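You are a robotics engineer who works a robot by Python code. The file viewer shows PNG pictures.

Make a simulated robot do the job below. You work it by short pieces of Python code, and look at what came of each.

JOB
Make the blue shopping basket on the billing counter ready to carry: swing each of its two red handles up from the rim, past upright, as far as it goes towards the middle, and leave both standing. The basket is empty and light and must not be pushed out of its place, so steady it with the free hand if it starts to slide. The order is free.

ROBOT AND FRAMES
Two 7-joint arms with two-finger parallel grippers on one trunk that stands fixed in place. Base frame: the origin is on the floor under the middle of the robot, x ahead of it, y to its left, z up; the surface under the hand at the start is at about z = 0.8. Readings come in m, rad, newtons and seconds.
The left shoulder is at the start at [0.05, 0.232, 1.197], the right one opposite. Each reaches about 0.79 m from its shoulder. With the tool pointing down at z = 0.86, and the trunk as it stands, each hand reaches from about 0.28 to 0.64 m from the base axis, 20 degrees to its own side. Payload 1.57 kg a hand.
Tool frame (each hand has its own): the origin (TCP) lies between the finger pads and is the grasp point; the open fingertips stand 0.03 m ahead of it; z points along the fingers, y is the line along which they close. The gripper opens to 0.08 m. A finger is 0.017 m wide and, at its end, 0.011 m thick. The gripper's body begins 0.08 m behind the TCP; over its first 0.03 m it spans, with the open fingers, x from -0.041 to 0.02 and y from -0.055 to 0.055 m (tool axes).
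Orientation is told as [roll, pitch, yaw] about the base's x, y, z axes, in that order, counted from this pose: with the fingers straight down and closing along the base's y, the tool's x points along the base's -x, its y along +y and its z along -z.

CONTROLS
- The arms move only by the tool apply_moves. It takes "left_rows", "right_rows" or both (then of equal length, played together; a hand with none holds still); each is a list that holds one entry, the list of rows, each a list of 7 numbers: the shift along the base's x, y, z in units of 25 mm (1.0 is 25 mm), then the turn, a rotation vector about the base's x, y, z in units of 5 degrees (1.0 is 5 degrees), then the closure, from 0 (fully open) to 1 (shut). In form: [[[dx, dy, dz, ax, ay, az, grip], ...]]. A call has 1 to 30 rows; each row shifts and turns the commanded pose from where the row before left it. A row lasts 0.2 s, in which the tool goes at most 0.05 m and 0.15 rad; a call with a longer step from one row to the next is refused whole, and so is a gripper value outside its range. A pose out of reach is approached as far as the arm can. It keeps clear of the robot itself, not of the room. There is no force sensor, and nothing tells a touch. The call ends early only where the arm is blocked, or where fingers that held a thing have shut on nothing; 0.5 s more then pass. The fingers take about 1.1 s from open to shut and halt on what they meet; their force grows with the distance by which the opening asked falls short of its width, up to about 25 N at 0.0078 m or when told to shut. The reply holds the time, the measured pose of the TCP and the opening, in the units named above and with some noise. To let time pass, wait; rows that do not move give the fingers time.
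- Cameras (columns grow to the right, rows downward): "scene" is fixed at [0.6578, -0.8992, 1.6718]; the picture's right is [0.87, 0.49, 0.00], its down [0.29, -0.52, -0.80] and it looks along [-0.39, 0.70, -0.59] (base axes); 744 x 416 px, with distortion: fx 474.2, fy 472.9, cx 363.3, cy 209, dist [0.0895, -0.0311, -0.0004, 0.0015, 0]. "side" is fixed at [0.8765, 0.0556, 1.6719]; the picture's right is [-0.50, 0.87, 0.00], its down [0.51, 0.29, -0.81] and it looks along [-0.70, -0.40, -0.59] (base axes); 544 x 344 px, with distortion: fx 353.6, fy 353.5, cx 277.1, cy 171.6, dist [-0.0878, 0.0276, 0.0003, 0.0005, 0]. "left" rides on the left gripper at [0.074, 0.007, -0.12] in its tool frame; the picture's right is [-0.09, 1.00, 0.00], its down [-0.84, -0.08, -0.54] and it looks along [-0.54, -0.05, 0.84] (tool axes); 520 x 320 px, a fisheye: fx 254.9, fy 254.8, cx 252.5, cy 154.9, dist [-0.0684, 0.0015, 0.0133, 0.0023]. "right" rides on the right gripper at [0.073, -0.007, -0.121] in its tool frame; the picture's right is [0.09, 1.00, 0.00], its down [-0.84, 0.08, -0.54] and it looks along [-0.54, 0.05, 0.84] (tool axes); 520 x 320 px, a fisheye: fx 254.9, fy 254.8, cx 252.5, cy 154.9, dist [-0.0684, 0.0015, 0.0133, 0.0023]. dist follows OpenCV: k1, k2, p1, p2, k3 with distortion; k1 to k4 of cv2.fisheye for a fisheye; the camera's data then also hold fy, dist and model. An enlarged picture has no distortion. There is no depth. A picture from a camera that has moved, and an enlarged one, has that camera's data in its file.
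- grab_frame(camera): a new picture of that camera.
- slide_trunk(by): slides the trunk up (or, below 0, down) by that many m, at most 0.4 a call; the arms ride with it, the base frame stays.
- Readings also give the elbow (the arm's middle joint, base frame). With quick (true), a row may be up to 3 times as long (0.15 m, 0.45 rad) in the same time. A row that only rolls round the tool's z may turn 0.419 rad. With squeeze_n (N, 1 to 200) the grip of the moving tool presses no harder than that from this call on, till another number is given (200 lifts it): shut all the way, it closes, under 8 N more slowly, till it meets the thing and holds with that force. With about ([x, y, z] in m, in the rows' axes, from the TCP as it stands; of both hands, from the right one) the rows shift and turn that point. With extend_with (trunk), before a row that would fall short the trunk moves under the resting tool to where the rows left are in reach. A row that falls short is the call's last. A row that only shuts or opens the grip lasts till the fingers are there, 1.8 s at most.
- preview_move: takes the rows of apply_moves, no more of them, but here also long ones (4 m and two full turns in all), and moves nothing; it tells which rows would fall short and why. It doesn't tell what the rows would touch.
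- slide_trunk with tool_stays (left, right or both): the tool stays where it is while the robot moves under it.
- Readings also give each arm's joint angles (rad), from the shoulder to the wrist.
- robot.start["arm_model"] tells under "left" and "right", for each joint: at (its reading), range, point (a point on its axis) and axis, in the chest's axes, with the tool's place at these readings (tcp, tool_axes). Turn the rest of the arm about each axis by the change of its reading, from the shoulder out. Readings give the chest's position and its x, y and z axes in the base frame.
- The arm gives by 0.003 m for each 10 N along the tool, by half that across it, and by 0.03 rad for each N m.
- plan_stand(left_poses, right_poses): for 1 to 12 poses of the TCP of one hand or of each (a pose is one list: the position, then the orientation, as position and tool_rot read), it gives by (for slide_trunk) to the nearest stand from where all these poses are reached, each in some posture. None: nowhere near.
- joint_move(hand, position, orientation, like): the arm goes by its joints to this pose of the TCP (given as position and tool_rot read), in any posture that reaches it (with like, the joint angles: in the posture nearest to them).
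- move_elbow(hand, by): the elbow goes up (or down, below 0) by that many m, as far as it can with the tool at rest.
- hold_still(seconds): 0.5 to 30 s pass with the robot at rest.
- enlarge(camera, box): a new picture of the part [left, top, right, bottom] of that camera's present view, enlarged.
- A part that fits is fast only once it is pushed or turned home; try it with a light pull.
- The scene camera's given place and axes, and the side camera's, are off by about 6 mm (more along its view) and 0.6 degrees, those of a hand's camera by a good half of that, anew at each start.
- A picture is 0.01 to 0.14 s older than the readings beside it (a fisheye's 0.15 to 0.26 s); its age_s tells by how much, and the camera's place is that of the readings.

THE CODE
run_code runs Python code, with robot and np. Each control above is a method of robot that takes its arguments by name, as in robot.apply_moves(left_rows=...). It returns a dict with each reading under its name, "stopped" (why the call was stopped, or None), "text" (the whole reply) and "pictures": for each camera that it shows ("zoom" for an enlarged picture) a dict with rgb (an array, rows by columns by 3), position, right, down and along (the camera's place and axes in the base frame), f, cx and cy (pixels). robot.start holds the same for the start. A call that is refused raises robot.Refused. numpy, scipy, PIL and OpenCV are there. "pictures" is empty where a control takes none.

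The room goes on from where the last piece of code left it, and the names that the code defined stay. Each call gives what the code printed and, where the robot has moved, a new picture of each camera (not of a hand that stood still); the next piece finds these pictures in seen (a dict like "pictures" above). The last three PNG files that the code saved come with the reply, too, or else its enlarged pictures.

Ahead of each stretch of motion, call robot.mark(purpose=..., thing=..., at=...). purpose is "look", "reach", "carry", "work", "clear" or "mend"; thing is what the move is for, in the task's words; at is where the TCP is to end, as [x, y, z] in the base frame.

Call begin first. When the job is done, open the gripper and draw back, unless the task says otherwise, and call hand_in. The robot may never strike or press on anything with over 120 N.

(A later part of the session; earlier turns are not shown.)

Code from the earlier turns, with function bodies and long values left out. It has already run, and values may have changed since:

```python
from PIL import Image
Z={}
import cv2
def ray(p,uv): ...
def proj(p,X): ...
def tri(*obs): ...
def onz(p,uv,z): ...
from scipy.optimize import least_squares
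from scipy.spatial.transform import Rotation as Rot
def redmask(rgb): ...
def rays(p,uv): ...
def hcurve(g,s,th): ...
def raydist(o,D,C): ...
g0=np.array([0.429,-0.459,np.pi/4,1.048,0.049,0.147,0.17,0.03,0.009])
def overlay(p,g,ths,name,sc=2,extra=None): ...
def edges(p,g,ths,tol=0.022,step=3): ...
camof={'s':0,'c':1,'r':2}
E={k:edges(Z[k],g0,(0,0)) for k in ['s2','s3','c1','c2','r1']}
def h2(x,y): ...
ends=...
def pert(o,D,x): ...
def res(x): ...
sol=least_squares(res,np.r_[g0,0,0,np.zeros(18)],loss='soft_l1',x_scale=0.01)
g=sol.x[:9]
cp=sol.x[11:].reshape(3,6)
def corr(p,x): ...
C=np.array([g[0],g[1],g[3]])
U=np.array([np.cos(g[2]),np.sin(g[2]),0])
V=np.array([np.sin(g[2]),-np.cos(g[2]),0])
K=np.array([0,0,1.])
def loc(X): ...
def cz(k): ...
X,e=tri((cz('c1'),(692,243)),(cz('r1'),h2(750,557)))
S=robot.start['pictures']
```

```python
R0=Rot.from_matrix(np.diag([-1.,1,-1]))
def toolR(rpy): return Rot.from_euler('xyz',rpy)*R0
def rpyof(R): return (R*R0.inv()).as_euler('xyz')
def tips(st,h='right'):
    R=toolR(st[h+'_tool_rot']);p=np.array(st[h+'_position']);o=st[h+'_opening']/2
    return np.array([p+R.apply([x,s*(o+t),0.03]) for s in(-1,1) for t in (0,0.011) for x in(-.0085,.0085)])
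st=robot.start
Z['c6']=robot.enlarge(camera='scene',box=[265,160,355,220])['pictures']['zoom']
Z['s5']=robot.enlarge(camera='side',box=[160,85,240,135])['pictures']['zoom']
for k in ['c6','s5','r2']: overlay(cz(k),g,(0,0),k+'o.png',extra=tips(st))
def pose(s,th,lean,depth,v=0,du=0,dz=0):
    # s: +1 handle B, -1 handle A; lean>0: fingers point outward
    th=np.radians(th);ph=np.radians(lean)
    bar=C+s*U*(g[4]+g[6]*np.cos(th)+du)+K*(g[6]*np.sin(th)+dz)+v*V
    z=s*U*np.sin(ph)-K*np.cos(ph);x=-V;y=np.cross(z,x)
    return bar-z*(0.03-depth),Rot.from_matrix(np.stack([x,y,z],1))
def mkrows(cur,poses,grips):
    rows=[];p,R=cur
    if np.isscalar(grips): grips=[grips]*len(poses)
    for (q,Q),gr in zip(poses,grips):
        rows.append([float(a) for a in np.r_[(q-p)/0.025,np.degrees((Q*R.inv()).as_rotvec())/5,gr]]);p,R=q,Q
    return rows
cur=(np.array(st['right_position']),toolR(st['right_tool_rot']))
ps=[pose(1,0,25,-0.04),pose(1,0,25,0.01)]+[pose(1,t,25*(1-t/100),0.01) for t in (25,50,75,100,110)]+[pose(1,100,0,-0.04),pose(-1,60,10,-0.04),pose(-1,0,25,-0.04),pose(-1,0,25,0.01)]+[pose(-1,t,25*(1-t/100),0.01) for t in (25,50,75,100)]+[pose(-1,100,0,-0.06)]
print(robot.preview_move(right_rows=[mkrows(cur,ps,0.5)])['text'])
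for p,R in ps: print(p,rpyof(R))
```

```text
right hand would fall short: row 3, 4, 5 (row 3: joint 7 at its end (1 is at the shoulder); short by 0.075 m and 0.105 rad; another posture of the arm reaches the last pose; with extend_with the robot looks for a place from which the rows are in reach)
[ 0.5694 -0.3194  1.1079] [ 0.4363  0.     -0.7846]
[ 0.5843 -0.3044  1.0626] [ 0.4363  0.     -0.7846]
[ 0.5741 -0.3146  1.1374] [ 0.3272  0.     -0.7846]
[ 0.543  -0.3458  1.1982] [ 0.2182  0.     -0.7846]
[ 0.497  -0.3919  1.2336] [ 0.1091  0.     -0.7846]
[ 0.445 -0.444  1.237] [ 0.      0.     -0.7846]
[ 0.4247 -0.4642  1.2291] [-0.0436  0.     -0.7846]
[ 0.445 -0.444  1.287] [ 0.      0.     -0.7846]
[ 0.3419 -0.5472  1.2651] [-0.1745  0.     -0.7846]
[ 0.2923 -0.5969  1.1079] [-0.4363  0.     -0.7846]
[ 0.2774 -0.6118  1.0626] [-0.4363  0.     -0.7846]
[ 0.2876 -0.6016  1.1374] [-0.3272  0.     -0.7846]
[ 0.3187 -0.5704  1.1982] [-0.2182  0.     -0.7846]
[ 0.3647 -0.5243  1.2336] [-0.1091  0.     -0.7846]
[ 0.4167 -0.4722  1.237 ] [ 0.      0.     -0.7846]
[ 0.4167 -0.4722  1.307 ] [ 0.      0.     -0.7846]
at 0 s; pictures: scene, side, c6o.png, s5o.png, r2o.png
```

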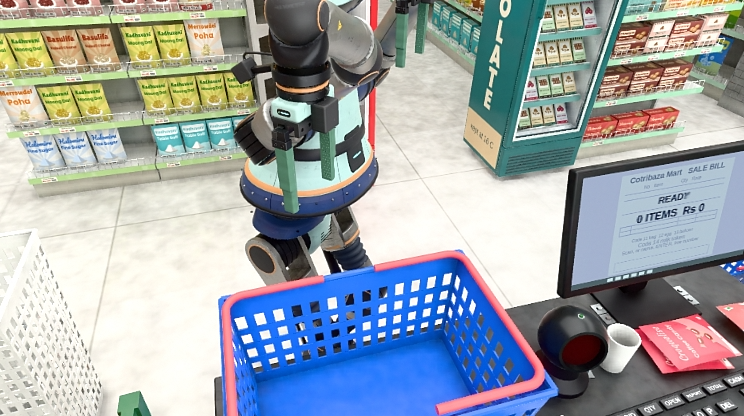

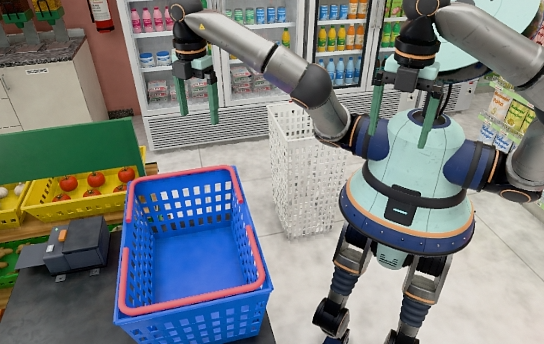

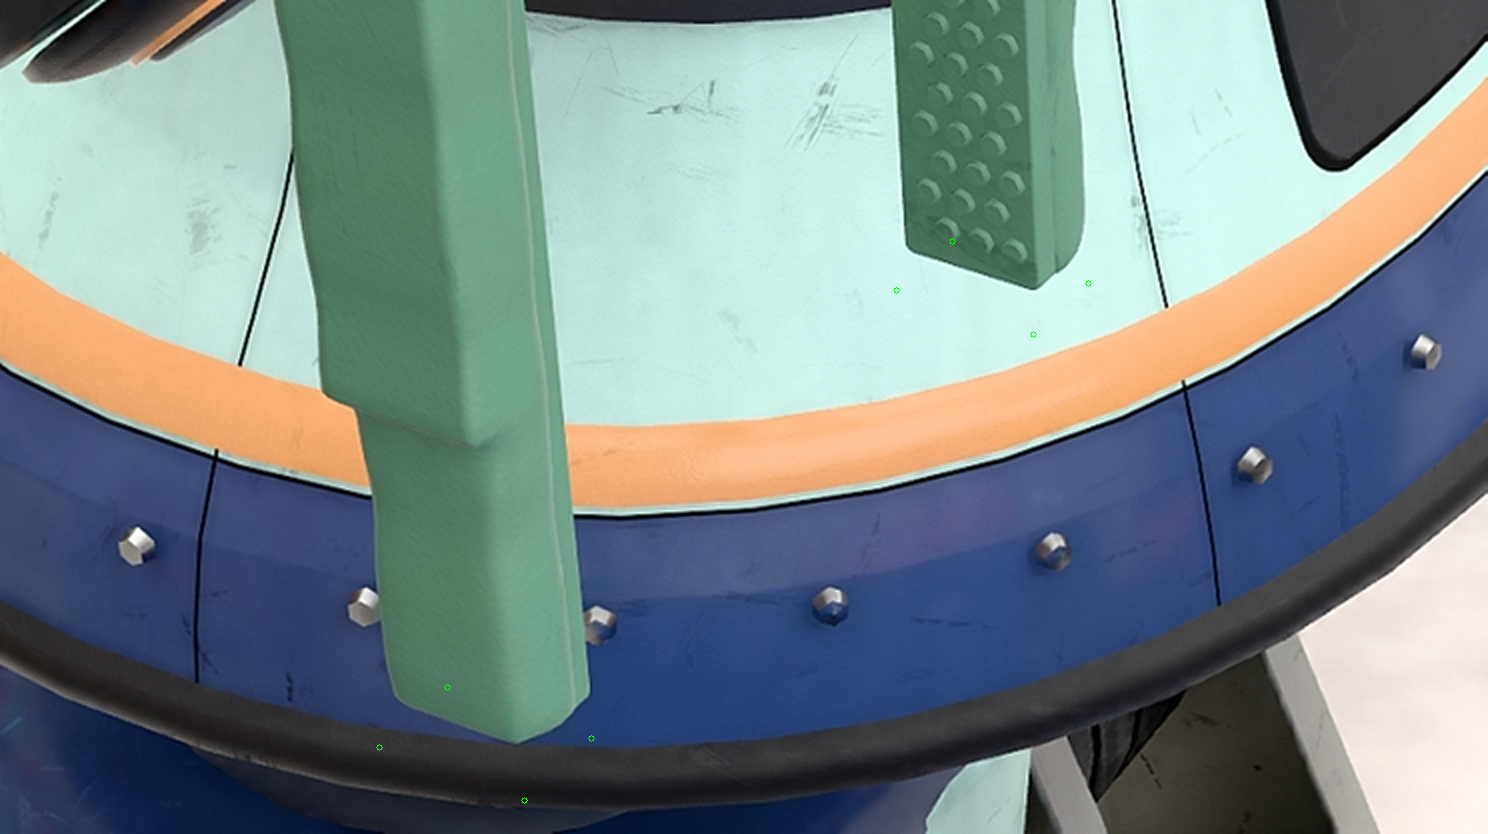

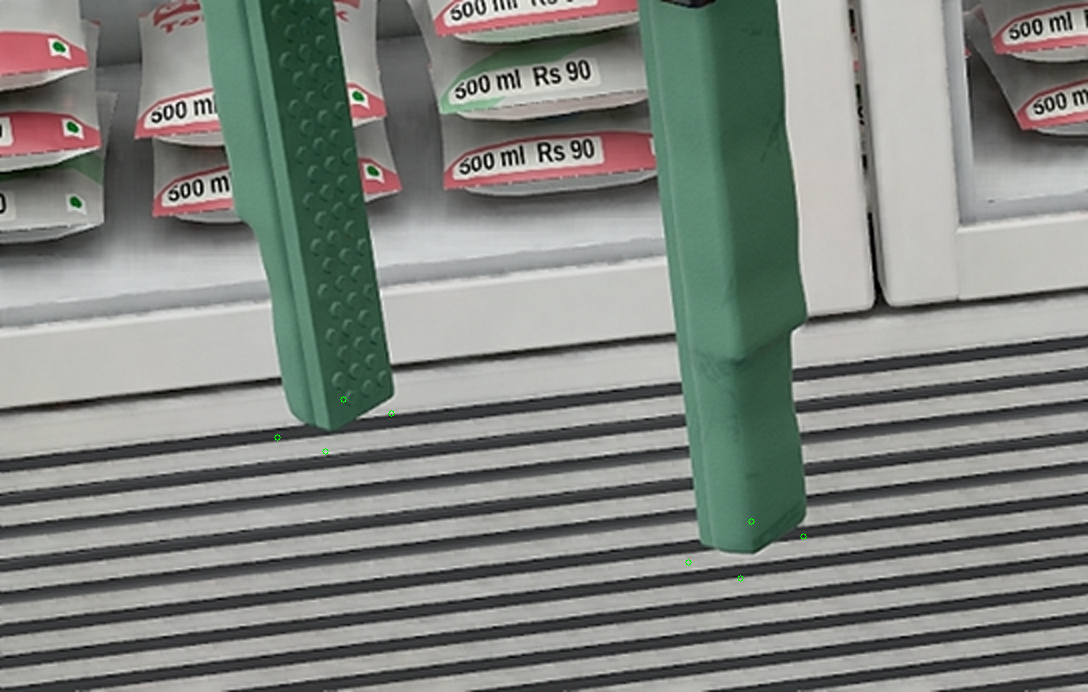

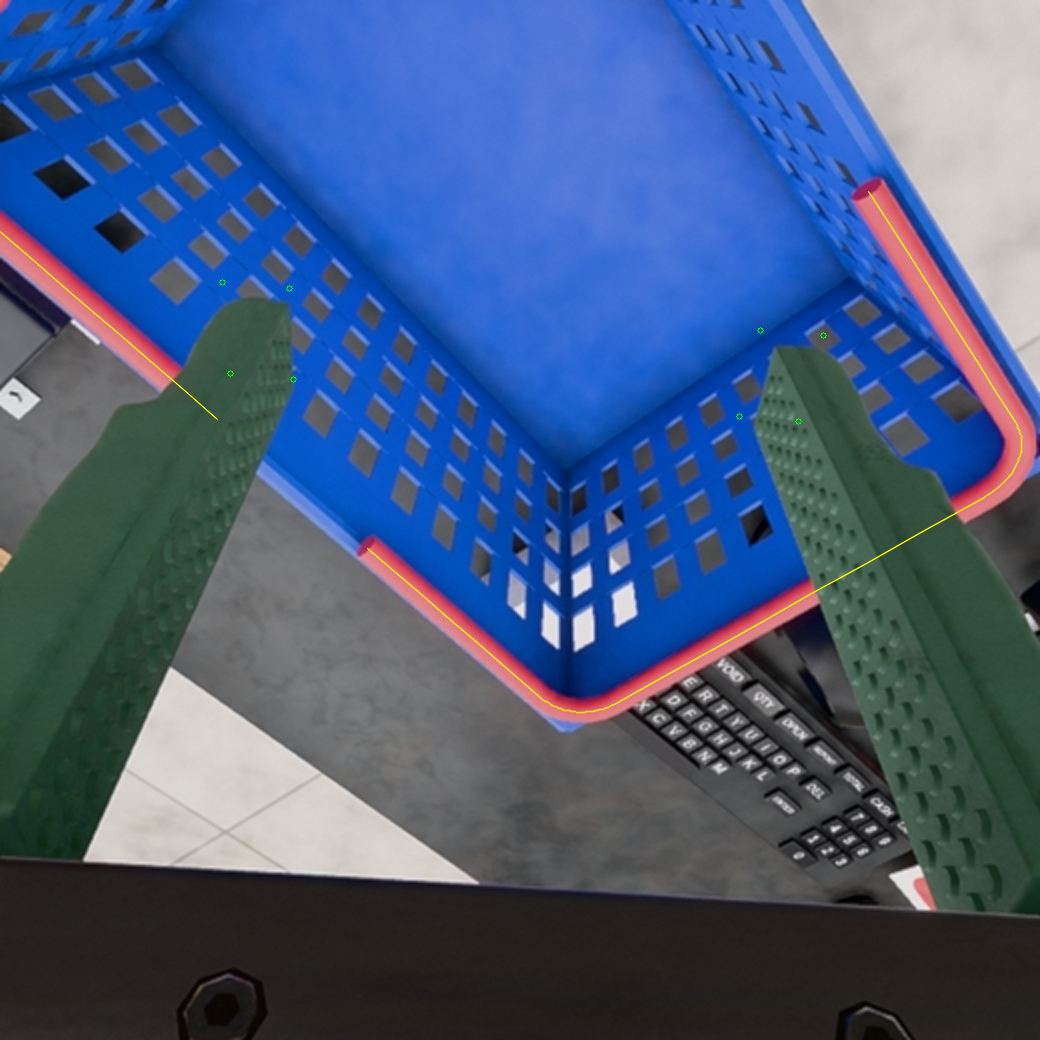

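```python
AM=robot.start['arm_model']
def fk(q,h='right',chest=np.array([0,0,1.198])):
    m=AM[h];R=np.eye(3);t=np.zeros(3);P=[]
    for i in range(7):
        a=np.array(m['axis'][i]);p=np.array(m['point'][i])
        P.append(R@p+t+chest)
        Ri=Rot.from_rotvec(a/np.linalg.norm(a)*(q[i]-m['at'][i])).as_matrix()
        t=t+R@(p-Ri@p);R=R@Ri
    return R@np.array(m['tcp'])+t+chest,Rot.from_matrix(R@np.array(m['tool_axes']).T),np.array(P)
def ik(p,R,q0,h='right',ez=None):
    def f(q):
        a,b,P=fk(q,h)
        return np.r_[(a-p)*100,(b*R.inv()).as_rotvec()*30,(q-q0)*0.05,0 if ez is None else (P[3,2]-ez)*10]
    s=least_squares(f,q0);return s.x,np.abs(s.fun[:6]).max(),fk(s.x,h)[2]
def pose(s,th,lean,depth,v=0,du=0,dz=0,pitch=0,flip=False,dn=0):
    th=np.radians(th);ph=np.radians(lean);pi=np.radians(pitch)
    bar=C+s*U*(g[4]+g[6]*np.cos(th)+du)+K*(g[6]*np.sin(th)+dz)+v*V
    z0=s*U*np.sin(ph)-K*np.cos(ph);n=s*U*np.cos(ph)+K*np.sin(ph)
    z=z0*np.cos(pi)+V*np.sin(pi);x=-V*np.cos(pi)+z0*np.sin(pi)
    if flip:x=-x
    y=np.cross(z,x)
    return bar+z0*depth+n*dn-z*0.03,Rot.from_matrix(np.stack([x,y,z],1))
q0=np.array(st['right_joint angles'])
for flip in (False,True):
    q=q0
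    for a in [(1,0,25,-.04),(1,0,25,.01),(1,25,19,.01),(1,50,12,.01),(1,75,6,.01),(1,100,0,.01),(1,105,-25,.01),(-1,0,25,.01),(-1,50,12,.01),(-1,100,0,.01),(-1,105,-25,.01)]:
        q,e,P=ik(*pose(*a,flip=flip),q);print(flip,a,q.round(2),round(e,3),loc(P[3]).round(2),loc(P[5]).round(2))
for kw in [dict(flip=True),dict(pitch=15),dict()]:
    ps=[pose(1,0,25,-0.04,**kw),pose(1,0,25,0.01,**kw)]+[pose(1,t,25*(1-t/70),0.01,**kw) for t in (10,20,30,40,50,60,75,90,100,110)]+[pose(1,100,0,-0.04,**kw),pose(-1,60,10,-0.04,**kw),pose(-1,0,25,-0.04,**kw),pose(-1,0,25,0.01,**kw)]+[pose(-1,t,25*(1-t/70),0.01,**kw) for t in (25,50,75,100)]+[pose(-1,100,0,-0.06,**kw)]
    try: print(kw,robot.preview_move(right_rows=[mkrows(cur,ps,0.5)])['text'])
    except Exception as e: print(e)
```

```text
False (1, 0, 25, -0.04) [ 1.97 -0.28  1.88  1.27  1.58  1.58  3.  ] 0.0 [ 0.13 -0.29  0.26] [ 0.11 -0.    0.25]
False (1, 0, 25, 0.01) [ 1.89 -0.3   1.92  1.25  1.63  1.49  3.01] 0.0 [ 0.13 -0.28  0.24] [ 0.13 -0.    0.21]
False (1, 25, 19, 0.01) [ 1.99 -0.28  1.82  1.12  1.49  1.64  3.14] 0.0 [ 0.12 -0.28  0.27] [ 0.13 -0.    0.29]
False (1, 50, 12, 0.01) [ 2.07 -0.21  1.73  1.01  1.35  1.79  3.16] 0.0 [ 0.1  -0.28  0.29] [ 0.12 -0.    0.36]
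False (1, 75, 6, 0.01) [ 2.12 -0.16  1.64  1.02  1.21  1.88  3.05] 0.0 [ 0.09 -0.27  0.31] [ 0.07 -0.    0.4 ]
False (1, 100, 0, 0.01) [ 2.14 -0.12  1.58  1.12  1.08  1.86  2.86] 0.0 [ 0.08 -0.26  0.31] [ 0.02 -0.    0.4 ]
False (1, 105, -25, 0.01) [ 1.98 -0.19  1.46  1.    0.87  1.86  2.9 ] 0.0 [ 0.11 -0.27  0.27] [ 0.1  -0.    0.38]
False (-1, 0, 25, 0.01) [1.78 0.04 1.59 1.6  1.06 1.22 2.36] 0.0 [ 0.07 -0.2   0.21] [-0.13 -0.    0.21]
False (-1, 50, 12, 0.01) [2.08 0.04 1.45 1.36 0.93 1.62 2.43] 0.0 [ 0.05 -0.23  0.3 ] [-0.12 -0.    0.36]
False (-1, 100, 0, 0.01) [ 2.15 -0.08  1.54  1.18  1.05  1.85  2.75] 0.0 [ 0.07 -0.26  0.32] [-0.02 -0.    0.4 ]
False (-1, 105, -25, 0.01) [2.27 0.02 1.66 1.31 1.26 1.87 2.67] 0.0 [ 0.03 -0.25  0.34] [-0.1  -0.    0.38]
True (1, 0, 25, -0.04) [ 1.97 -0.29  1.87  1.27  1.59  1.58 -0.14] 0.0 [ 0.13 -0.29  0.26] [ 0.11 -0.    0.25]
True (1, 0, 25, 0.01) [ 1.89 -0.3   1.91  1.25  1.64  1.5  -0.13] 0.0 [ 0.13 -0.28  0.24] [ 0.13 -0.    0.21]
True (1, 25, 19, 0.01) [ 1.98 -0.28  1.81  1.12  1.5   1.64 -0.  ] 0.0 [ 0.12 -0.28  0.26] [0.13 0.   0.29]
True (1, 50, 12, 0.01) [ 2.06 -0.21  1.72  1.01  1.36  1.79  0.02] 0.0 [ 0.1  -0.28  0.29] [0.12 0.   0.36]
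True (1, 75, 6, 0.01) [ 2.12 -0.16  1.63  1.01  1.22  1.88 -0.09] 0.0 [ 0.09 -0.27  0.31] [ 0.07 -0.    0.4 ]
True (1, 100, 0, 0.01) [ 2.13 -0.12  1.56  1.12  1.09  1.87 -0.28] 0.0 [ 0.08 -0.26  0.31] [ 0.02 -0.    0.4 ]
True (1, 105, -25, 0.01) [ 1.97 -0.19  1.45  1.    0.88  1.87 -0.24] 0.0 [ 0.11 -0.26  0.27] [ 0.1  -0.    0.38]
True (-1, 0, 25, 0.01) [ 1.77  0.04  1.58  1.6   1.07  1.22 -0.79] 0.0 [ 0.07 -0.2   0.21] [-0.13 -0.    0.21]
True (-1, 50, 12, 0.01) [ 2.07  0.04  1.44  1.36  0.94  1.63 -0.71] 0.0 [ 0.05 -0.22  0.3 ] [-0.12 -0.    0.36]
True (-1, 100, 0, 0.01) [ 2.14 -0.08  1.53  1.18  1.06  1.85 -0.4 ] 0.0 [ 0.07 -0.26  0.31] [-0.02 -0.    0.4 ]
True (-1, 105, -25, 0.01) [ 2.26  0.02  1.65  1.31  1.27  1.88 -0.47] 0.0 [ 0.03 -0.25  0.34] [-0.1  -0.    0.38]
{'flip': True} every row is in reach
{'pitch': 15} right hand would fall short: row 3, 4, 5, 6, 7, 8, 9, 10, 11, 12, 13, 14 (row 3: the arm would meet the robot's body; short by 0.01 m and 0.017 rad; another posture of the arm reaches the last pose; with extend_with the robot looks for a place from which the rows are in reach)
{} right hand would fall short: row 3, 4, 5, 6, 7, 8, 9, 10 (row 3: joint 7 at its end (1 is at the shoulder); short by 0.031 m and 0.07 rad; another posture of the arm reaches the last pose; with extend_with the robot looks for a place from which the rows are in reach)
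at 0 s; pictures: scene, side
```

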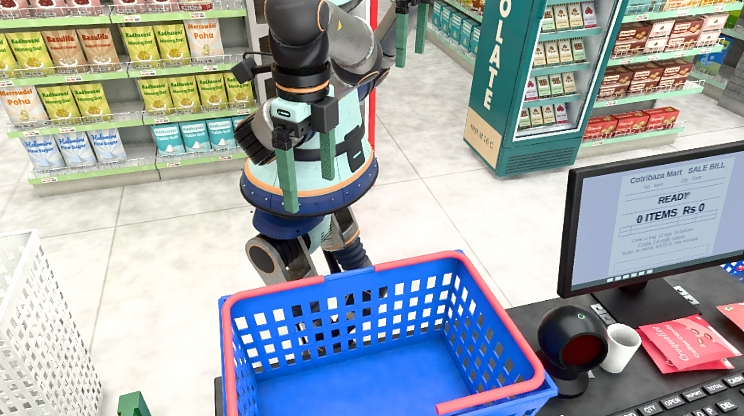

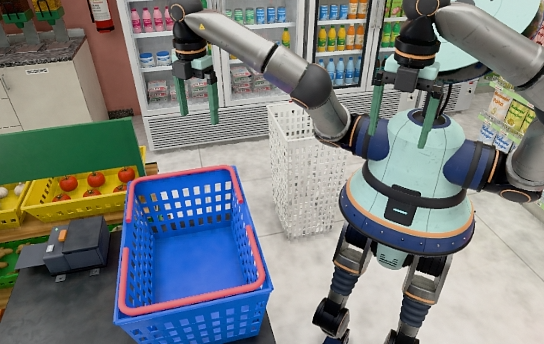

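```python
def P_(*a,**k): return pose(*a,flip=True,**k)
def ease(n,r=2):
    w=np.ones(n)
    for i in range(min(r,n//2)): w[i]=w[-1-i]=(i+1)/(r+1)
    return np.cumsum(w)/w.sum()
def line(a,b,n,r=2):
    rv=(b[1]*a[1].inv()).as_rotvec()
    return [(a[0]+(b[0]-a[0])*t,Rot.from_rotvec(rv*t)*a[1]) for t in ease(n,r)]
def go(ps,grips,**k):
    global cur,st
    st=robot.apply_moves(right_rows=[mkrows(cur,ps,grips)],**k);cur=ps[-1]
    print(st['text']);print('stopped',st['stopped'],'err',np.array(st['right_position'])-cur[0],(toolR(st['right_tool_rot'])*cur[1].inv()).as_rotvec())
    return st
tgt=P_(1,0,25,-0.022)
ps=line(cur,tgt,19)
full=ps+[P_(1,0,25,0.01)]+[P_(1,t,25*(1-t/100),0.01) for t in (10,20,30,45,60,75,90,105)]
t=robot.preview_move(right_rows=[mkrows(cur,full,0.5)])['text'];print(t)
if 'every row' in t:
    robot.mark(purpose='reach',thing='red handle of the blue shopping basket (far one)',at=[float(x) for x in P_(1,0,25,0.01)[0]])
    go(ps,list(np.minimum(np.linspace(0.05,0.9,19),0.5)))
```

```text
every row is in reach
time: 4.3
left_position: [0.2828, -0.0315, 1.3685]
left_tool_rot: [0.0, 0.001, 0.0]
left_opening: 0.0799
left_joint angles: [2.557, -0.003, -1.508, 1.077, -0.654, 2.009, -1.81]
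left_elbow: [0.2148, 0.2088, 1.4427]
right_position: [0.5723, -0.316, 1.0919]
right_tool_rot: [-0.435, -0.003, 2.356]
right_opening: 0.0391
right_joint angles: [2.159, -0.175, 2.274, 1.269, 1.265, 1.307, -0.103]
right_elbow: [0.2995, -0.1965, 1.3472]
right joints allow a turn about the tool's z of: [3.142, -2.967]
trunk travel left (down, up): [-0.365, 0.078]
chest position: [-0.0006, -0.0004, 1.1986]
chest axes: [[1.0, 0.0, 0.0], [0.0, 1.0, 0.0001], [0.0, -0.0001, 1.0]]
stopped None err [-0.0024 -0.002   0.0003] [ 0.0012  0.0031 -0.001 ]
at 4 s; pictures: scene, right, side
```

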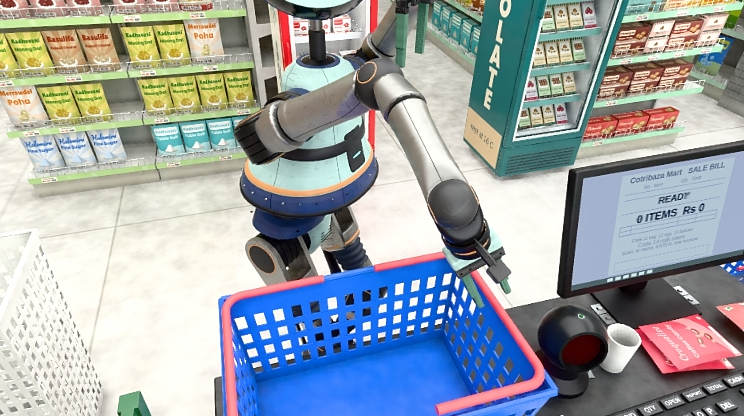

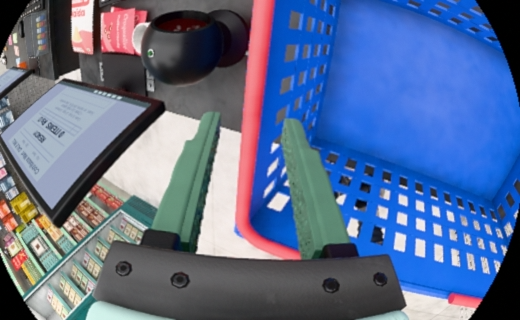

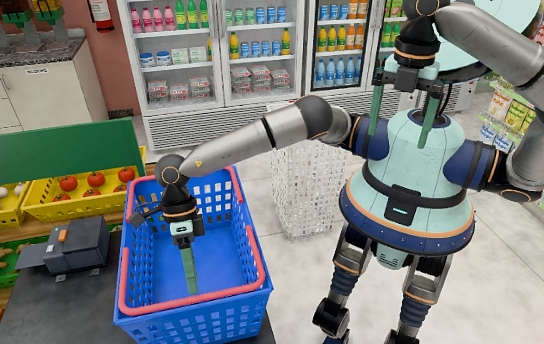

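```python
st1=st
r=robot.enlarge(camera='scene',box=[435,262,545,327]);Z['c7']=r['pictures']['zoom'];print(r['text'])
Z['s6']=robot.enlarge(camera='side',box=[150,260,240,318])['pictures']['zoom']
Z['r3']=robot.enlarge(camera='right',box=[130,20,380,270])['pictures']['zoom']
for k in ['c7','s6']: overlay(cz(k),g,(0,0),k+'o.png',extra=tips(st))
overlay(Z['r3'],g,(0,0),'r3o.png',extra=tips(st))
print(fk(st['right_joint angles'],chest=np.array(st['chest position']))[0])
```

```text
6.42 times; it has an f, cx and cy of its own
[ 0.5724 -0.3153  1.0929]
at 4 s; pictures: c7o.png, s6o.png, r3o.png
```

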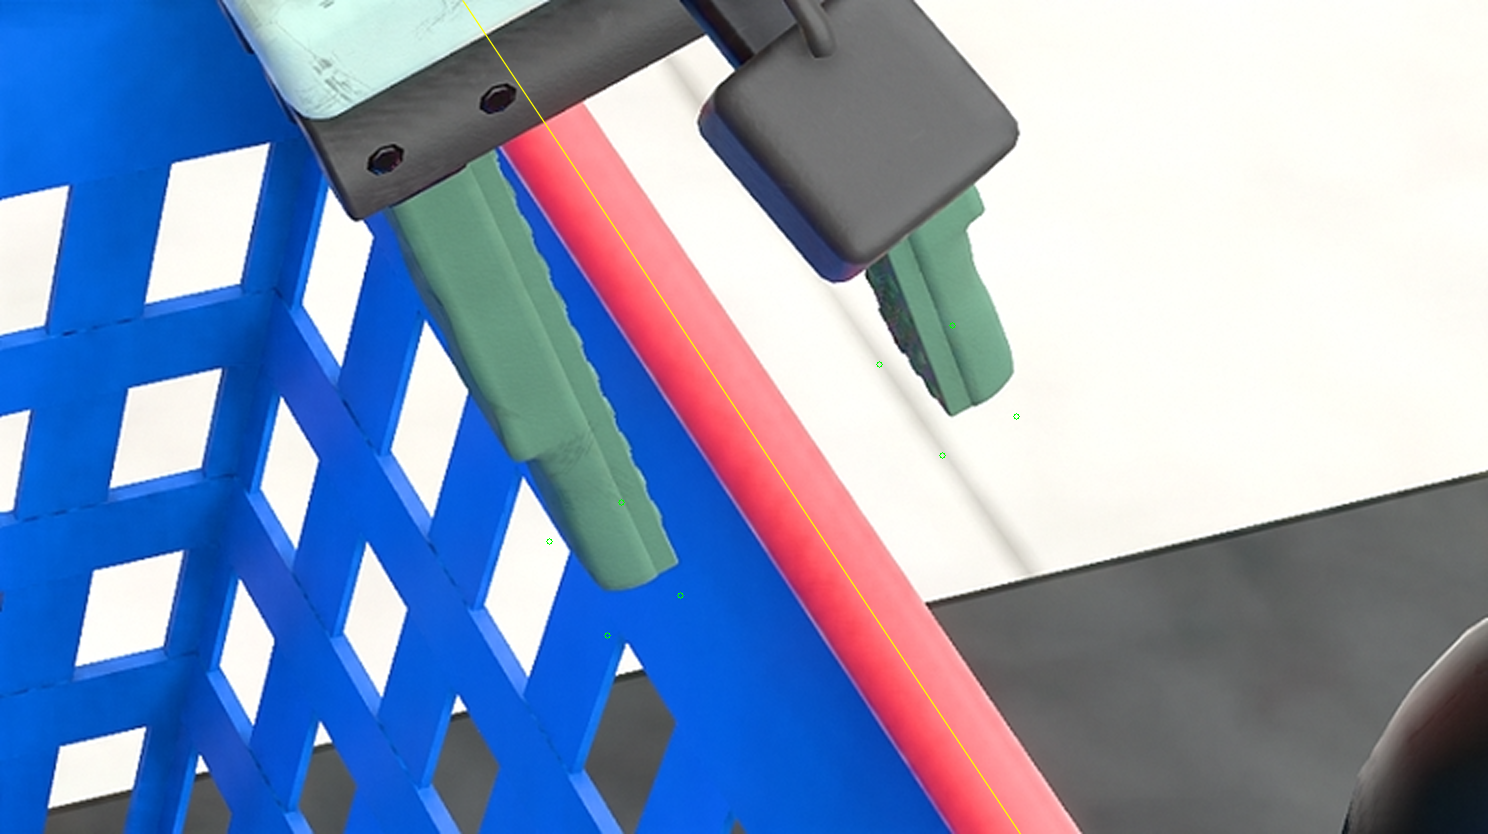

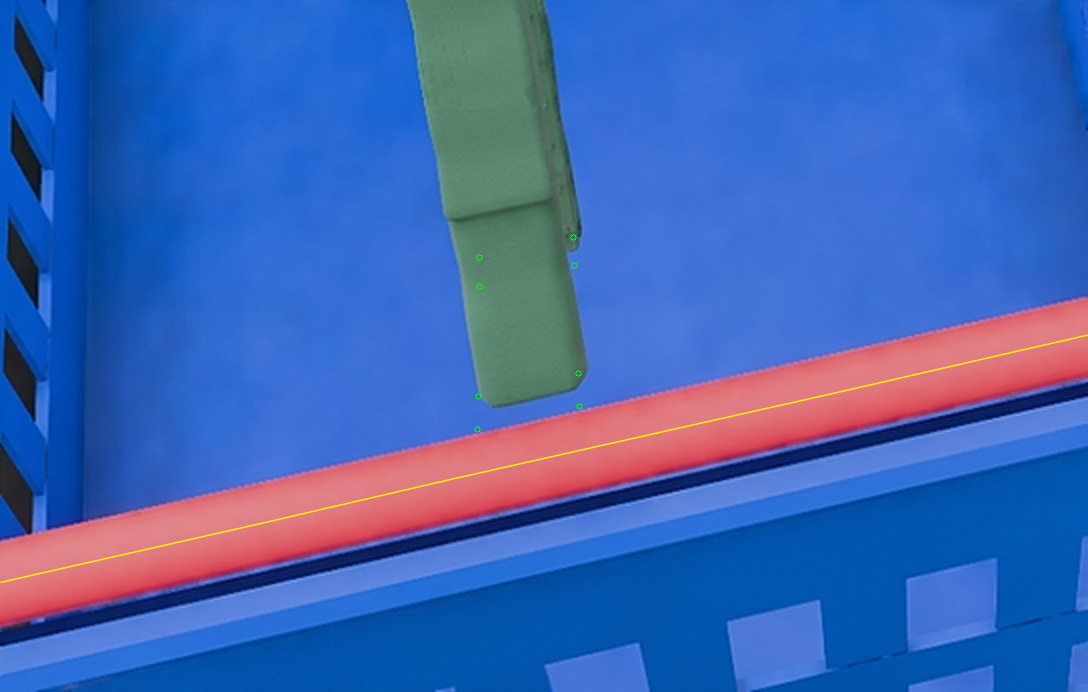

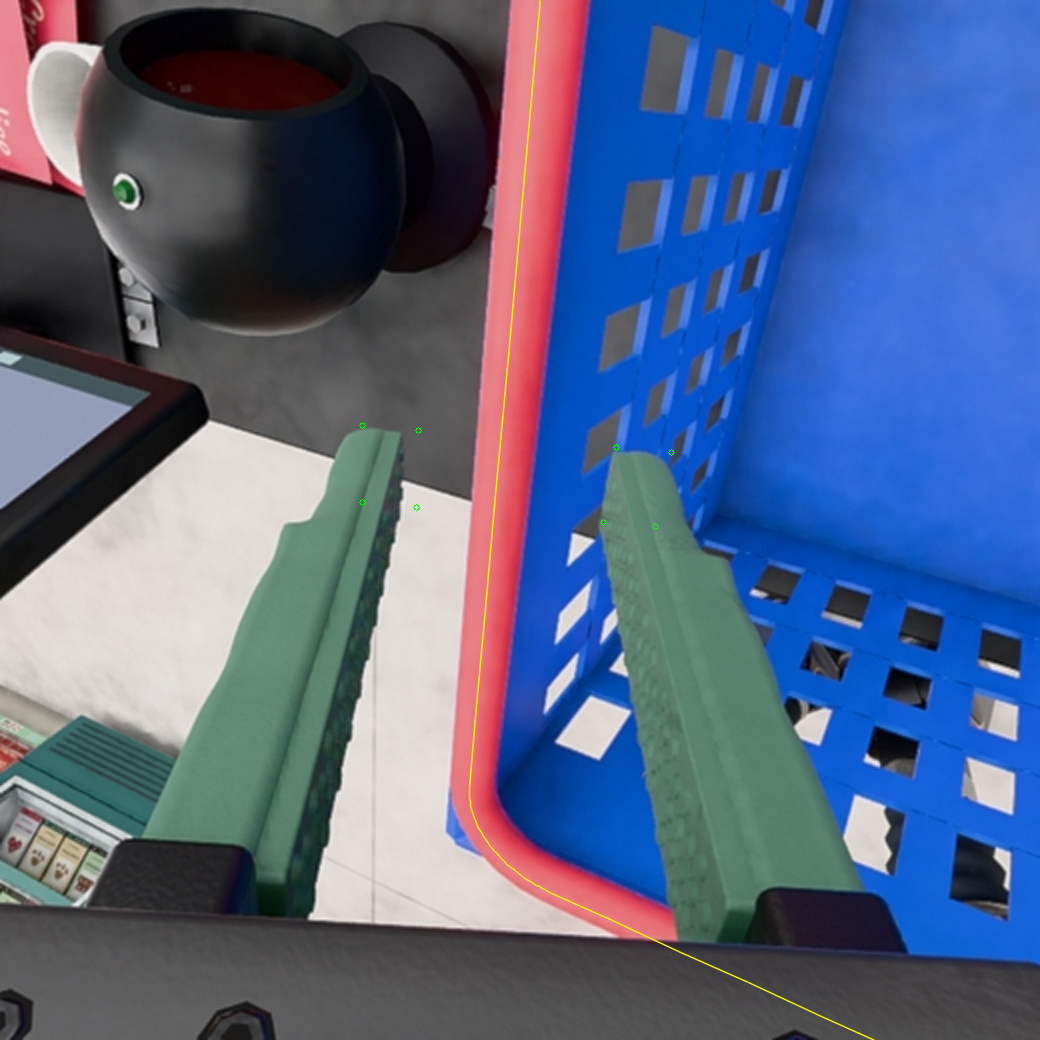

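```python
STS=[robot.start,st1]
poseof={'r1':0,'r2':0,'c6':0,'s5':0,'c7':1,'s6':1,'r3':1}
tipobs=[('c6',1,1,906,246),('c6',-1,1,1034,290),('c6',-1,-1,590,694),('s5',-1,-1,331,432),('s5',1,-1,394,396),('s5',-1,1,699,543),
('r2',1,-1,289,303),('r2',-1,-1,292,388),('r2',1,1,776,346),('r2',-1,1,755,425),
('c7',1,1,678,562),('c7',1,-1,952,415),('s6',-1,1,579,249),('r3',1,-1,402,433),('r3',-1,-1,402,503),('r3',1,1,614,452),('r3',-1,1,600,520)]
E['r3']=edges(Z['r3'],g,(0,0),step=5);E['r3']=[P[P[:,1]<440] for P in E['r3']]
def camcorr(p,kind,cp,s=None,dp=np.zeros(6)):
    if kind!='r': return corr(p,cp[camof[kind]])
    R=toolR(s['right_tool_rot'])
    return corr(p,np.r_[R.apply(cp[2,:3])+dp[:3]+np.cross(dp[3:],p['position']-np.array(s['right_position'])),R.apply(cp[2,3:])+dp[3:]])
def res2(x,show=False):
    g=x[:9];cp=x[9:27].reshape(3,6);fw,fo=x[27:29];dp=x[29:].reshape(-1,6);r=[]
    cams={k:(camcorr(Z[k],'r',cp,STS[poseof[k]],dp[poseof[k]]) if k[0]=='r' else camcorr(Z[k],k[0],cp)) for k in set(E)|set(poseof)}
    for k,v in E.items():
        for s,P in zip((-1,1),v):
            if len(P): r.append((raydist(*rays(cams[k],P),hcurve(g,s,0))[0]-g[8])/0.001*0.7)
    for k,uv,s,i in ends:
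        o,D=rays(cams[k],[uv]);r.append(np.cross(hcurve(g,s,0)[i]-o,D[0])/0.001)
    for k,sx,sy,a,b in tipobs:
        s=STS[poseof[k]];X=np.array(s['right_position'])+dp[poseof[k],:3]+toolR(s['right_tool_rot']).apply([sx*fw,sy*(s['right_opening']/2+fo),0.03])
        o,D=rays(cams[k],[h2(a,b)]);r.append(np.cross(X-o,D[0])/0.0005)
        if show: print(k,np.linalg.norm(r[-1])*0.5)
    r.append((cp/np.array([[.005]*3+[.008]*3]*2+[[.0025]*3+[.004]*3])).ravel())
    r.append((dp/np.array([.0007]*3+[.002]*3)).ravel())
    return np.concatenate(r)
sol2=least_squares(res2,np.r_[g,np.zeros(18),0.008,0.001,np.zeros(12)],loss='soft_l1',x_scale=0.01)
res2(sol2.x,True)
print(sol2.x[:9],g);print(sol2.x[9:27].reshape(3,6),sol2.x[27:])
print(np.sqrt(np.diag(np.linalg.inv(sol2.jac.T@sol2.jac)))[:9])
```

```text
c6 0.2862051414648689
c6 0.09094768497658579
c6 0.3202679953737152
s5 0.2549683073879164
s5 0.4457590782219855
s5 0.1538904866927272
r2 1.546373672306047
r2 1.2966517964551025
r2 1.6601480184181627
r2 1.563276343547858
c7 0.3785402554600276
c7 1.0647988874342291
s6 0.27846647008496267
r3 1.3298102128930496
r3 1.1809623531441806
r3 0.7192800724833563
r3 1.0747393079350829
[ 0.4317 -0.4594  0.7852  1.04    0.0505  0.1474  0.1755  0.0304  0.0065] [ 0.4308 -0.4581  0.7862  1.0444  0.0504  0.147   0.1752  0.0303  0.0065]
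[[-0.0016 -0.0022 -0.0028  0.0048 -0.0013 -0.001 ]
 [-0.001  -0.0065 -0.0009 -0.0022 -0.0082 -0.0069]
 [-0.0003  0.0007  0.0042  0.     -0.0071 -0.0012]] [ 0.008   0.0006 -0.0001 -0.0001 -0.0001 -0.0037 -0.0007 -0.0006  0.0002
  0.0002  0.0002 -0.0016  0.0014  0.001 ]
[0.0006 0.0006 0.0023 0.0008 0.0005 0.0004 0.0007 0.0003 0.    ]
at 4 s; pictures: none, as the robot has not moved
```

```python
def setg(x):
    global g,C,U,V
    g=np.array(x);C=np.array([g[0],g[1],g[3]]);U=np.array([np.cos(g[2]),np.sin(g[2]),0]);V=np.array([np.sin(g[2]),-np.cos(g[2]),0])
setg(sol2.x[:9]);gS=g.copy();cp=sol2.x[9:27].reshape(3,6)
cur=(np.array(st['right_position']),cur[1])
go(line(cur,P_(1,0,25,0.009),4,1),[0.53,0.57,0.6,0.6])
Z['c8']=robot.enlarge(camera='scene',box=[445,275,555,340])['pictures']['zoom']
Z['s7']=robot.enlarge(camera='side',box=[150,270,240,328])['pictures']['zoom']
Z['r4']=robot.enlarge(camera='right',box=[180,60,330,210])['pictures']['zoom']
for k in ['c8','s7']: overlay(cz(k),g,(0,0),k+'o.png',sc=1,extra=tips(st))
overlay(camcorr(Z['r4'],'r',cp,st),g,(0,0),'r4o.png',sc=1,extra=tips(st))
```

```text
time: 5.7
left_position: [0.2828, -0.0314, 1.3685]
left_tool_rot: [0.0, 0.001, 0.0]
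left_opening: 0.0799
left_joint angles: [2.557, -0.003, -1.508, 1.077, -0.654, 2.009, -1.81]
left_elbow: [0.2148, 0.2088, 1.4427]
right_position: [0.5867, -0.3027, 1.0592]
right_tool_rot: [-0.439, -0.002, 2.353]
right_opening: 0.0311
right_joint angles: [2.087, -0.18, 2.302, 1.236, 1.306, 1.25, -0.094]
right_elbow: [0.3131, -0.193, 1.3306]
right joints allow a turn about the tool's z of: [2.967, -2.967]
trunk travel left (down, up): [-0.365, 0.078]
chest position: [-0.0006, -0.0003, 1.1986]
chest axes: [[1.0, 0.0, 0.0], [0.0, 1.0, 0.0], [0.0, 0.0, 1.0]]
stopped None err [0.0014 0.0031 0.0002] [ 0.0033 -0.0005 -0.003 ]
at 6 s; pictures: scene, right, side, c8o.png, s7o.png, r4o.png
```

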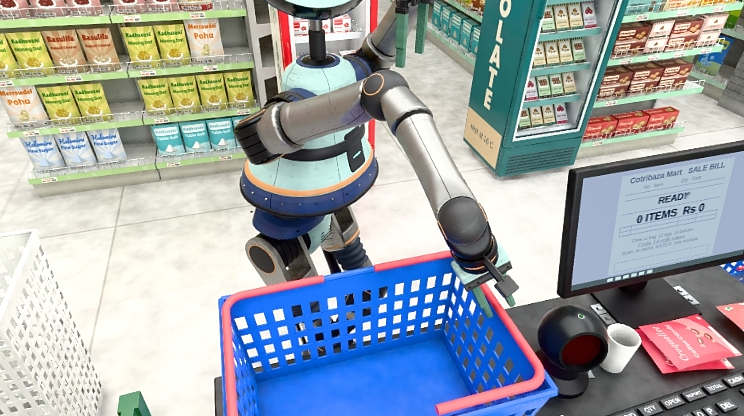

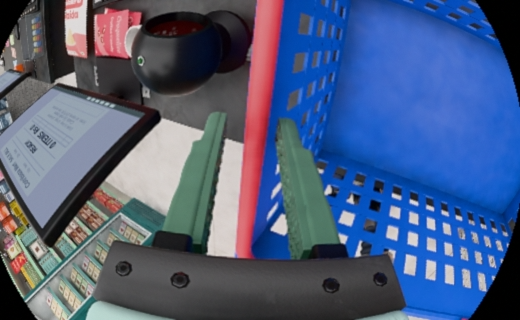

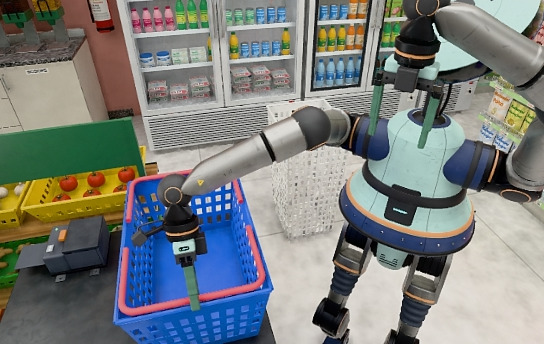

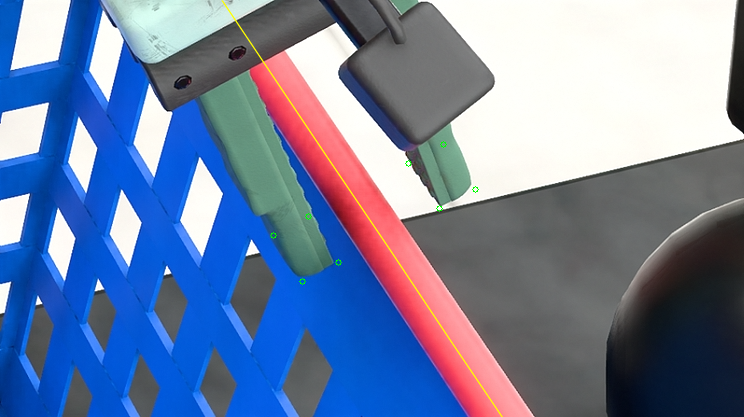

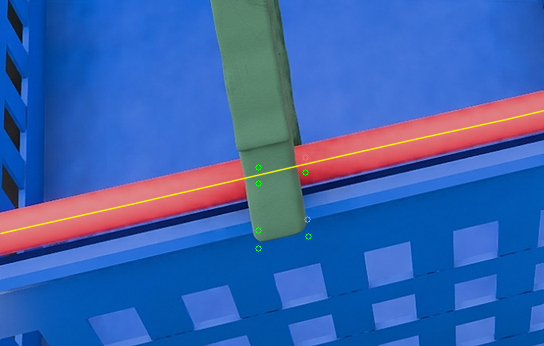

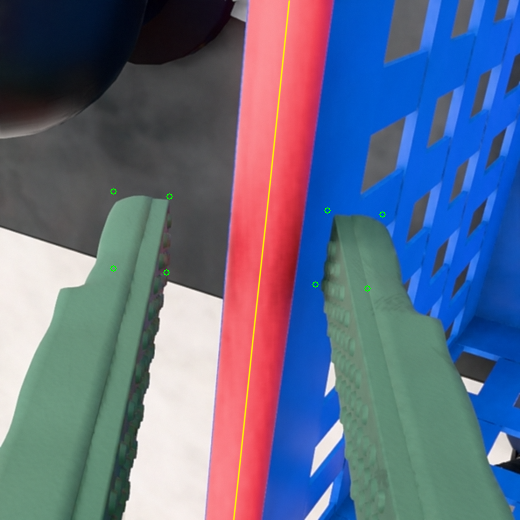

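```python
cur=(cur[0]+np.array([0.0015,0.0023,0.0002]),cur[1])
T=P_(1,0,25,0.009)
go([T,T],[0.7,1.0],squeeze_n=5)
Z['c8']=robot.enlarge(camera='scene',box=[445,275,555,340])['pictures']['zoom']
Z['r4']=robot.enlarge(camera='right',box=[180,60,330,210])['pictures']['zoom']
for k in ['c8']: overlay(cz(k),g,(0,0),k+'o.png',sc=1,extra=tips(st))
overlay(camcorr(Z['r4'],'r',cp,st),g,(0,0),'r4o.png',sc=1,extra=tips(st))
```

```text
time: 7.4
left_position: [0.2826, -0.0315, 1.3686]
left_tool_rot: [0.0, 0.001, 0.0]
left_opening: 0.0799
left_joint angles: [2.557, -0.003, -1.508, 1.077, -0.654, 2.009, -1.81]
left_elbow: [0.2148, 0.2088, 1.4427]
right_position: [0.5863, -0.3056, 1.0581]
right_tool_rot: [-0.436, -0.003, 2.353]
right_opening: 0.0138
right_joint angles: [2.087, -0.176, 2.3, 1.239, 1.306, 1.251, -0.101]
right_elbow: [0.3093, -0.1942, 1.3305]
right joints allow a turn about the tool's z of: [3.142, -2.967]
trunk travel left (down, up): [-0.365, 0.078]
chest position: [-0.0007, -0.0004, 1.1986]
chest axes: [[1.0, 0.0, 0.0002], [0.0, 1.0, 0.0001], [-0.0002, -0.0001, 1.0]]
stopped None err [ 0.001   0.0002 -0.0009] [ 0.0019  0.0024 -0.003 ]
at 7 s; pictures: scene, right, side, c8o.png, r4o.png
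```

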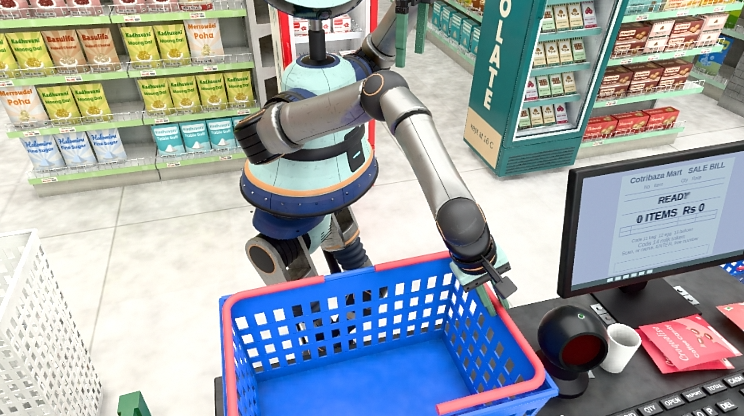

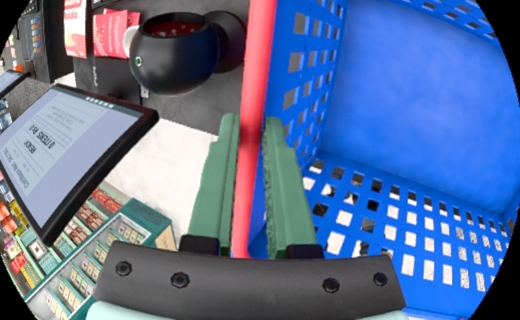

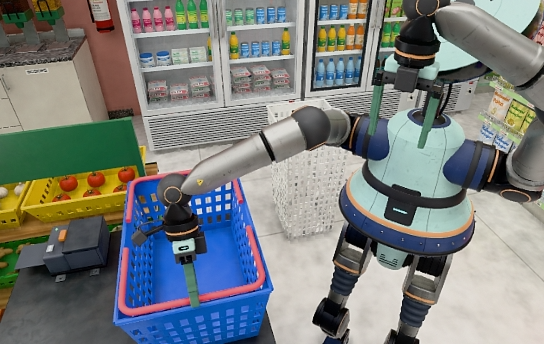

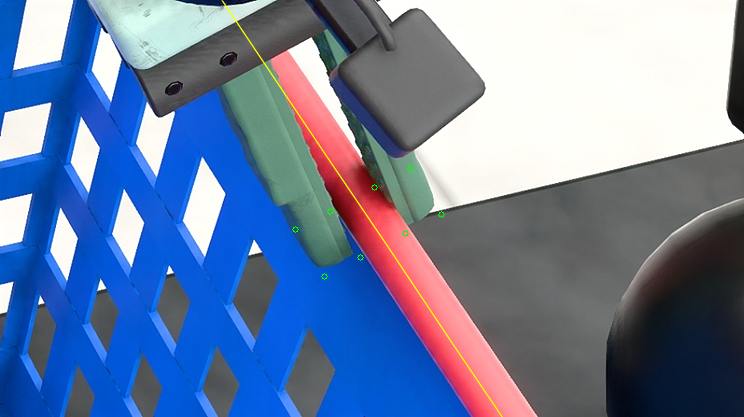

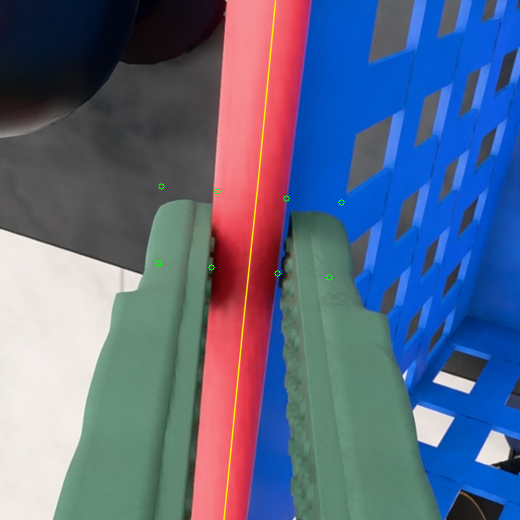

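```python
BP=np.zeros(6)
def bcurve(s,th,b):
    c0=np.array([gS[0],gS[1],0.8])
    return Rot.from_rotvec(b[3]*U+b[4]*V+b[5]*K).apply(hcurve(gS,s,th)-c0)+c0+b[0]*U+b[1]*V+b[2]*K
def cont(p,step=3):
    m=redmask(p['rgb']).astype(np.float32)
    M=cv2.resize(cv2.GaussianBlur(m,(0,0),0.8),None,fx=4,fy=4,interpolation=cv2.INTER_LINEAR)>0.5
    cs,_=cv2.findContours(M.astype(np.uint8),cv2.RETR_LIST,cv2.CHAIN_APPROX_NONE)
    P=np.concatenate([c.reshape(-1,2)[::4*step] for c in cs if len(c)>200]);P=(P+0.5)/4-0.5
    h,w=m.shape;return P[(P[:,0]>2)&(P[:,1]>2)&(P[:,0]<w-3)&(P[:,1]<h-3)]
def track(thA,thB):
    global BP
    pics=[corr(robot.enlarge(camera='side',box=[70,130,310,330])['pictures']['zoom'],cp[0]),corr(robot.enlarge(camera='scene',box=[200,165,580,416])['pictures']['zoom'],cp[1])]
    RD=[rays(p,cont(p)) for p in pics];x=np.r_[np.radians([thA,thB]),BP]
    for tol in (0.025,0.013,0.009):
        sel=[]
        for o,D in RD:
            dt=[raydist(o,D,bcurve(s,x[i],x[2:])) for i,s in enumerate((-1,1))]
            for i in (0,1):
                d,t=dt[i];m=(d<tol)&(t>0.1)&(t<14.9)&(d<dt[1-i][0])
                if m.any(): sel.append((o,D[m],i))
        f=lambda x:np.concatenate([(raydist(o,D,bcurve(2*i-1,x[i],x[2:]))[0]-gS[8])/0.0005 for o,D,i in sel])
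        s_=least_squares(f,x,loss='cauchy' if tol<0.02 else 'soft_l1',x_scale=0.01);x=s_.x
    BP=x[2:];print('handles A,B deg',np.degrees(x[:2]),'basket shift mm',x[2:5]*1000,'rot deg',np.degrees(x[5:]),'med res',np.median(np.abs(s_.fun))*0.5,'rim shift mm',(loc(bcurve(1,0,BP)[[0,-1]].mean(0))-[gS[4],0,0])*1000)
    for j,p in enumerate(pics):
        im=p['rgb'].copy()
        for i,s in enumerate((-1,1)): cv2.polylines(im,[proj(p,bcurve(s,x[i],x[2:])).round().astype(np.int32)],False,(255,255,0),1,cv2.LINE_AA)
        Image.fromarray(im).save('t%d.png'%j)
    R=toolR(st['right_tool_rot'])
    for i,s in enumerate((-1,1)): print('bar in tool',R.inv().apply(bcurve(s,x[i],x[2:])[7:9].mean(0)-np.array(st['right_position'])))
    return x
track(0,0)
robot.mark(purpose='work',thing='red handle of the blue shopping basket (far one)',at=[float(x) for x in P_(1,100,0,0.012)[0]])
go([P_(1,t,25,0.009) for t in (1.5,4.5,9,14,19,24,28,30)],1.0)
track(0,30)
```

```text
handles A,B deg [-0.3721 -0.0341] basket shift mm [0.2783 0.4011 0.7572] rot deg [-0.0148 -0.0965 -0.0205] med res 0.197787860633113 rim shift mm [0.6823 0.3572 0.6718]
bar in tool [ 0.0011  0.4095 -0.1708]
bar in tool [-0.0001 -0.0003  0.0199]
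time: 9.5
left_position: [0.2826, -0.0315, 1.3686]
left_tool_rot: [0.0, 0.001, 0.0]
left_opening: 0.0799
left_joint angles: [2.557, -0.005, -1.506, 1.073, -0.654, 2.011, -1.81]
left_elbow: [0.211, 0.21, 1.4469]
right_position: [0.5689, -0.3239, 1.1476]
right_tool_rot: [-0.435, 0.004, 2.353]
right_opening: 0.0139
right_joint angles: [2.236, -0.152, 2.231, 1.196, 1.199, 1.408, -0.03]
right_elbow: [0.2899, -0.2044, 1.3687]
right joints allow a turn about the tool's z of: [2.967, -2.967]
trunk travel left (down, up): [-0.365, 0.078]
chest position: [-0.0007, -0.0003, 1.1979]
chest axes: [[1.0, 0.0, 0.0001], [0.0, 1.0, 0.0], [-0.0001, 0.0, 1.0]]
stopped None err [ 0.0002 -0.0014  0.0009] [-0.0038 -0.0019 -0.003 ]
handles A,B deg [-0.8153 30.8024] basket shift mm [-1.8822  1.1816  0.4845] rot deg [-0.0484 -0.5406 -0.1746] med res 0.2542730019500028 rim shift mm [ 0.3798  1.1366 -0.0028]
bar in tool [-0.      0.4247 -0.0788]
bar in tool [ 0.0003 -0.0007  0.0215]
at 9 s; pictures: scene, right, side, t0.png, t1.png
```

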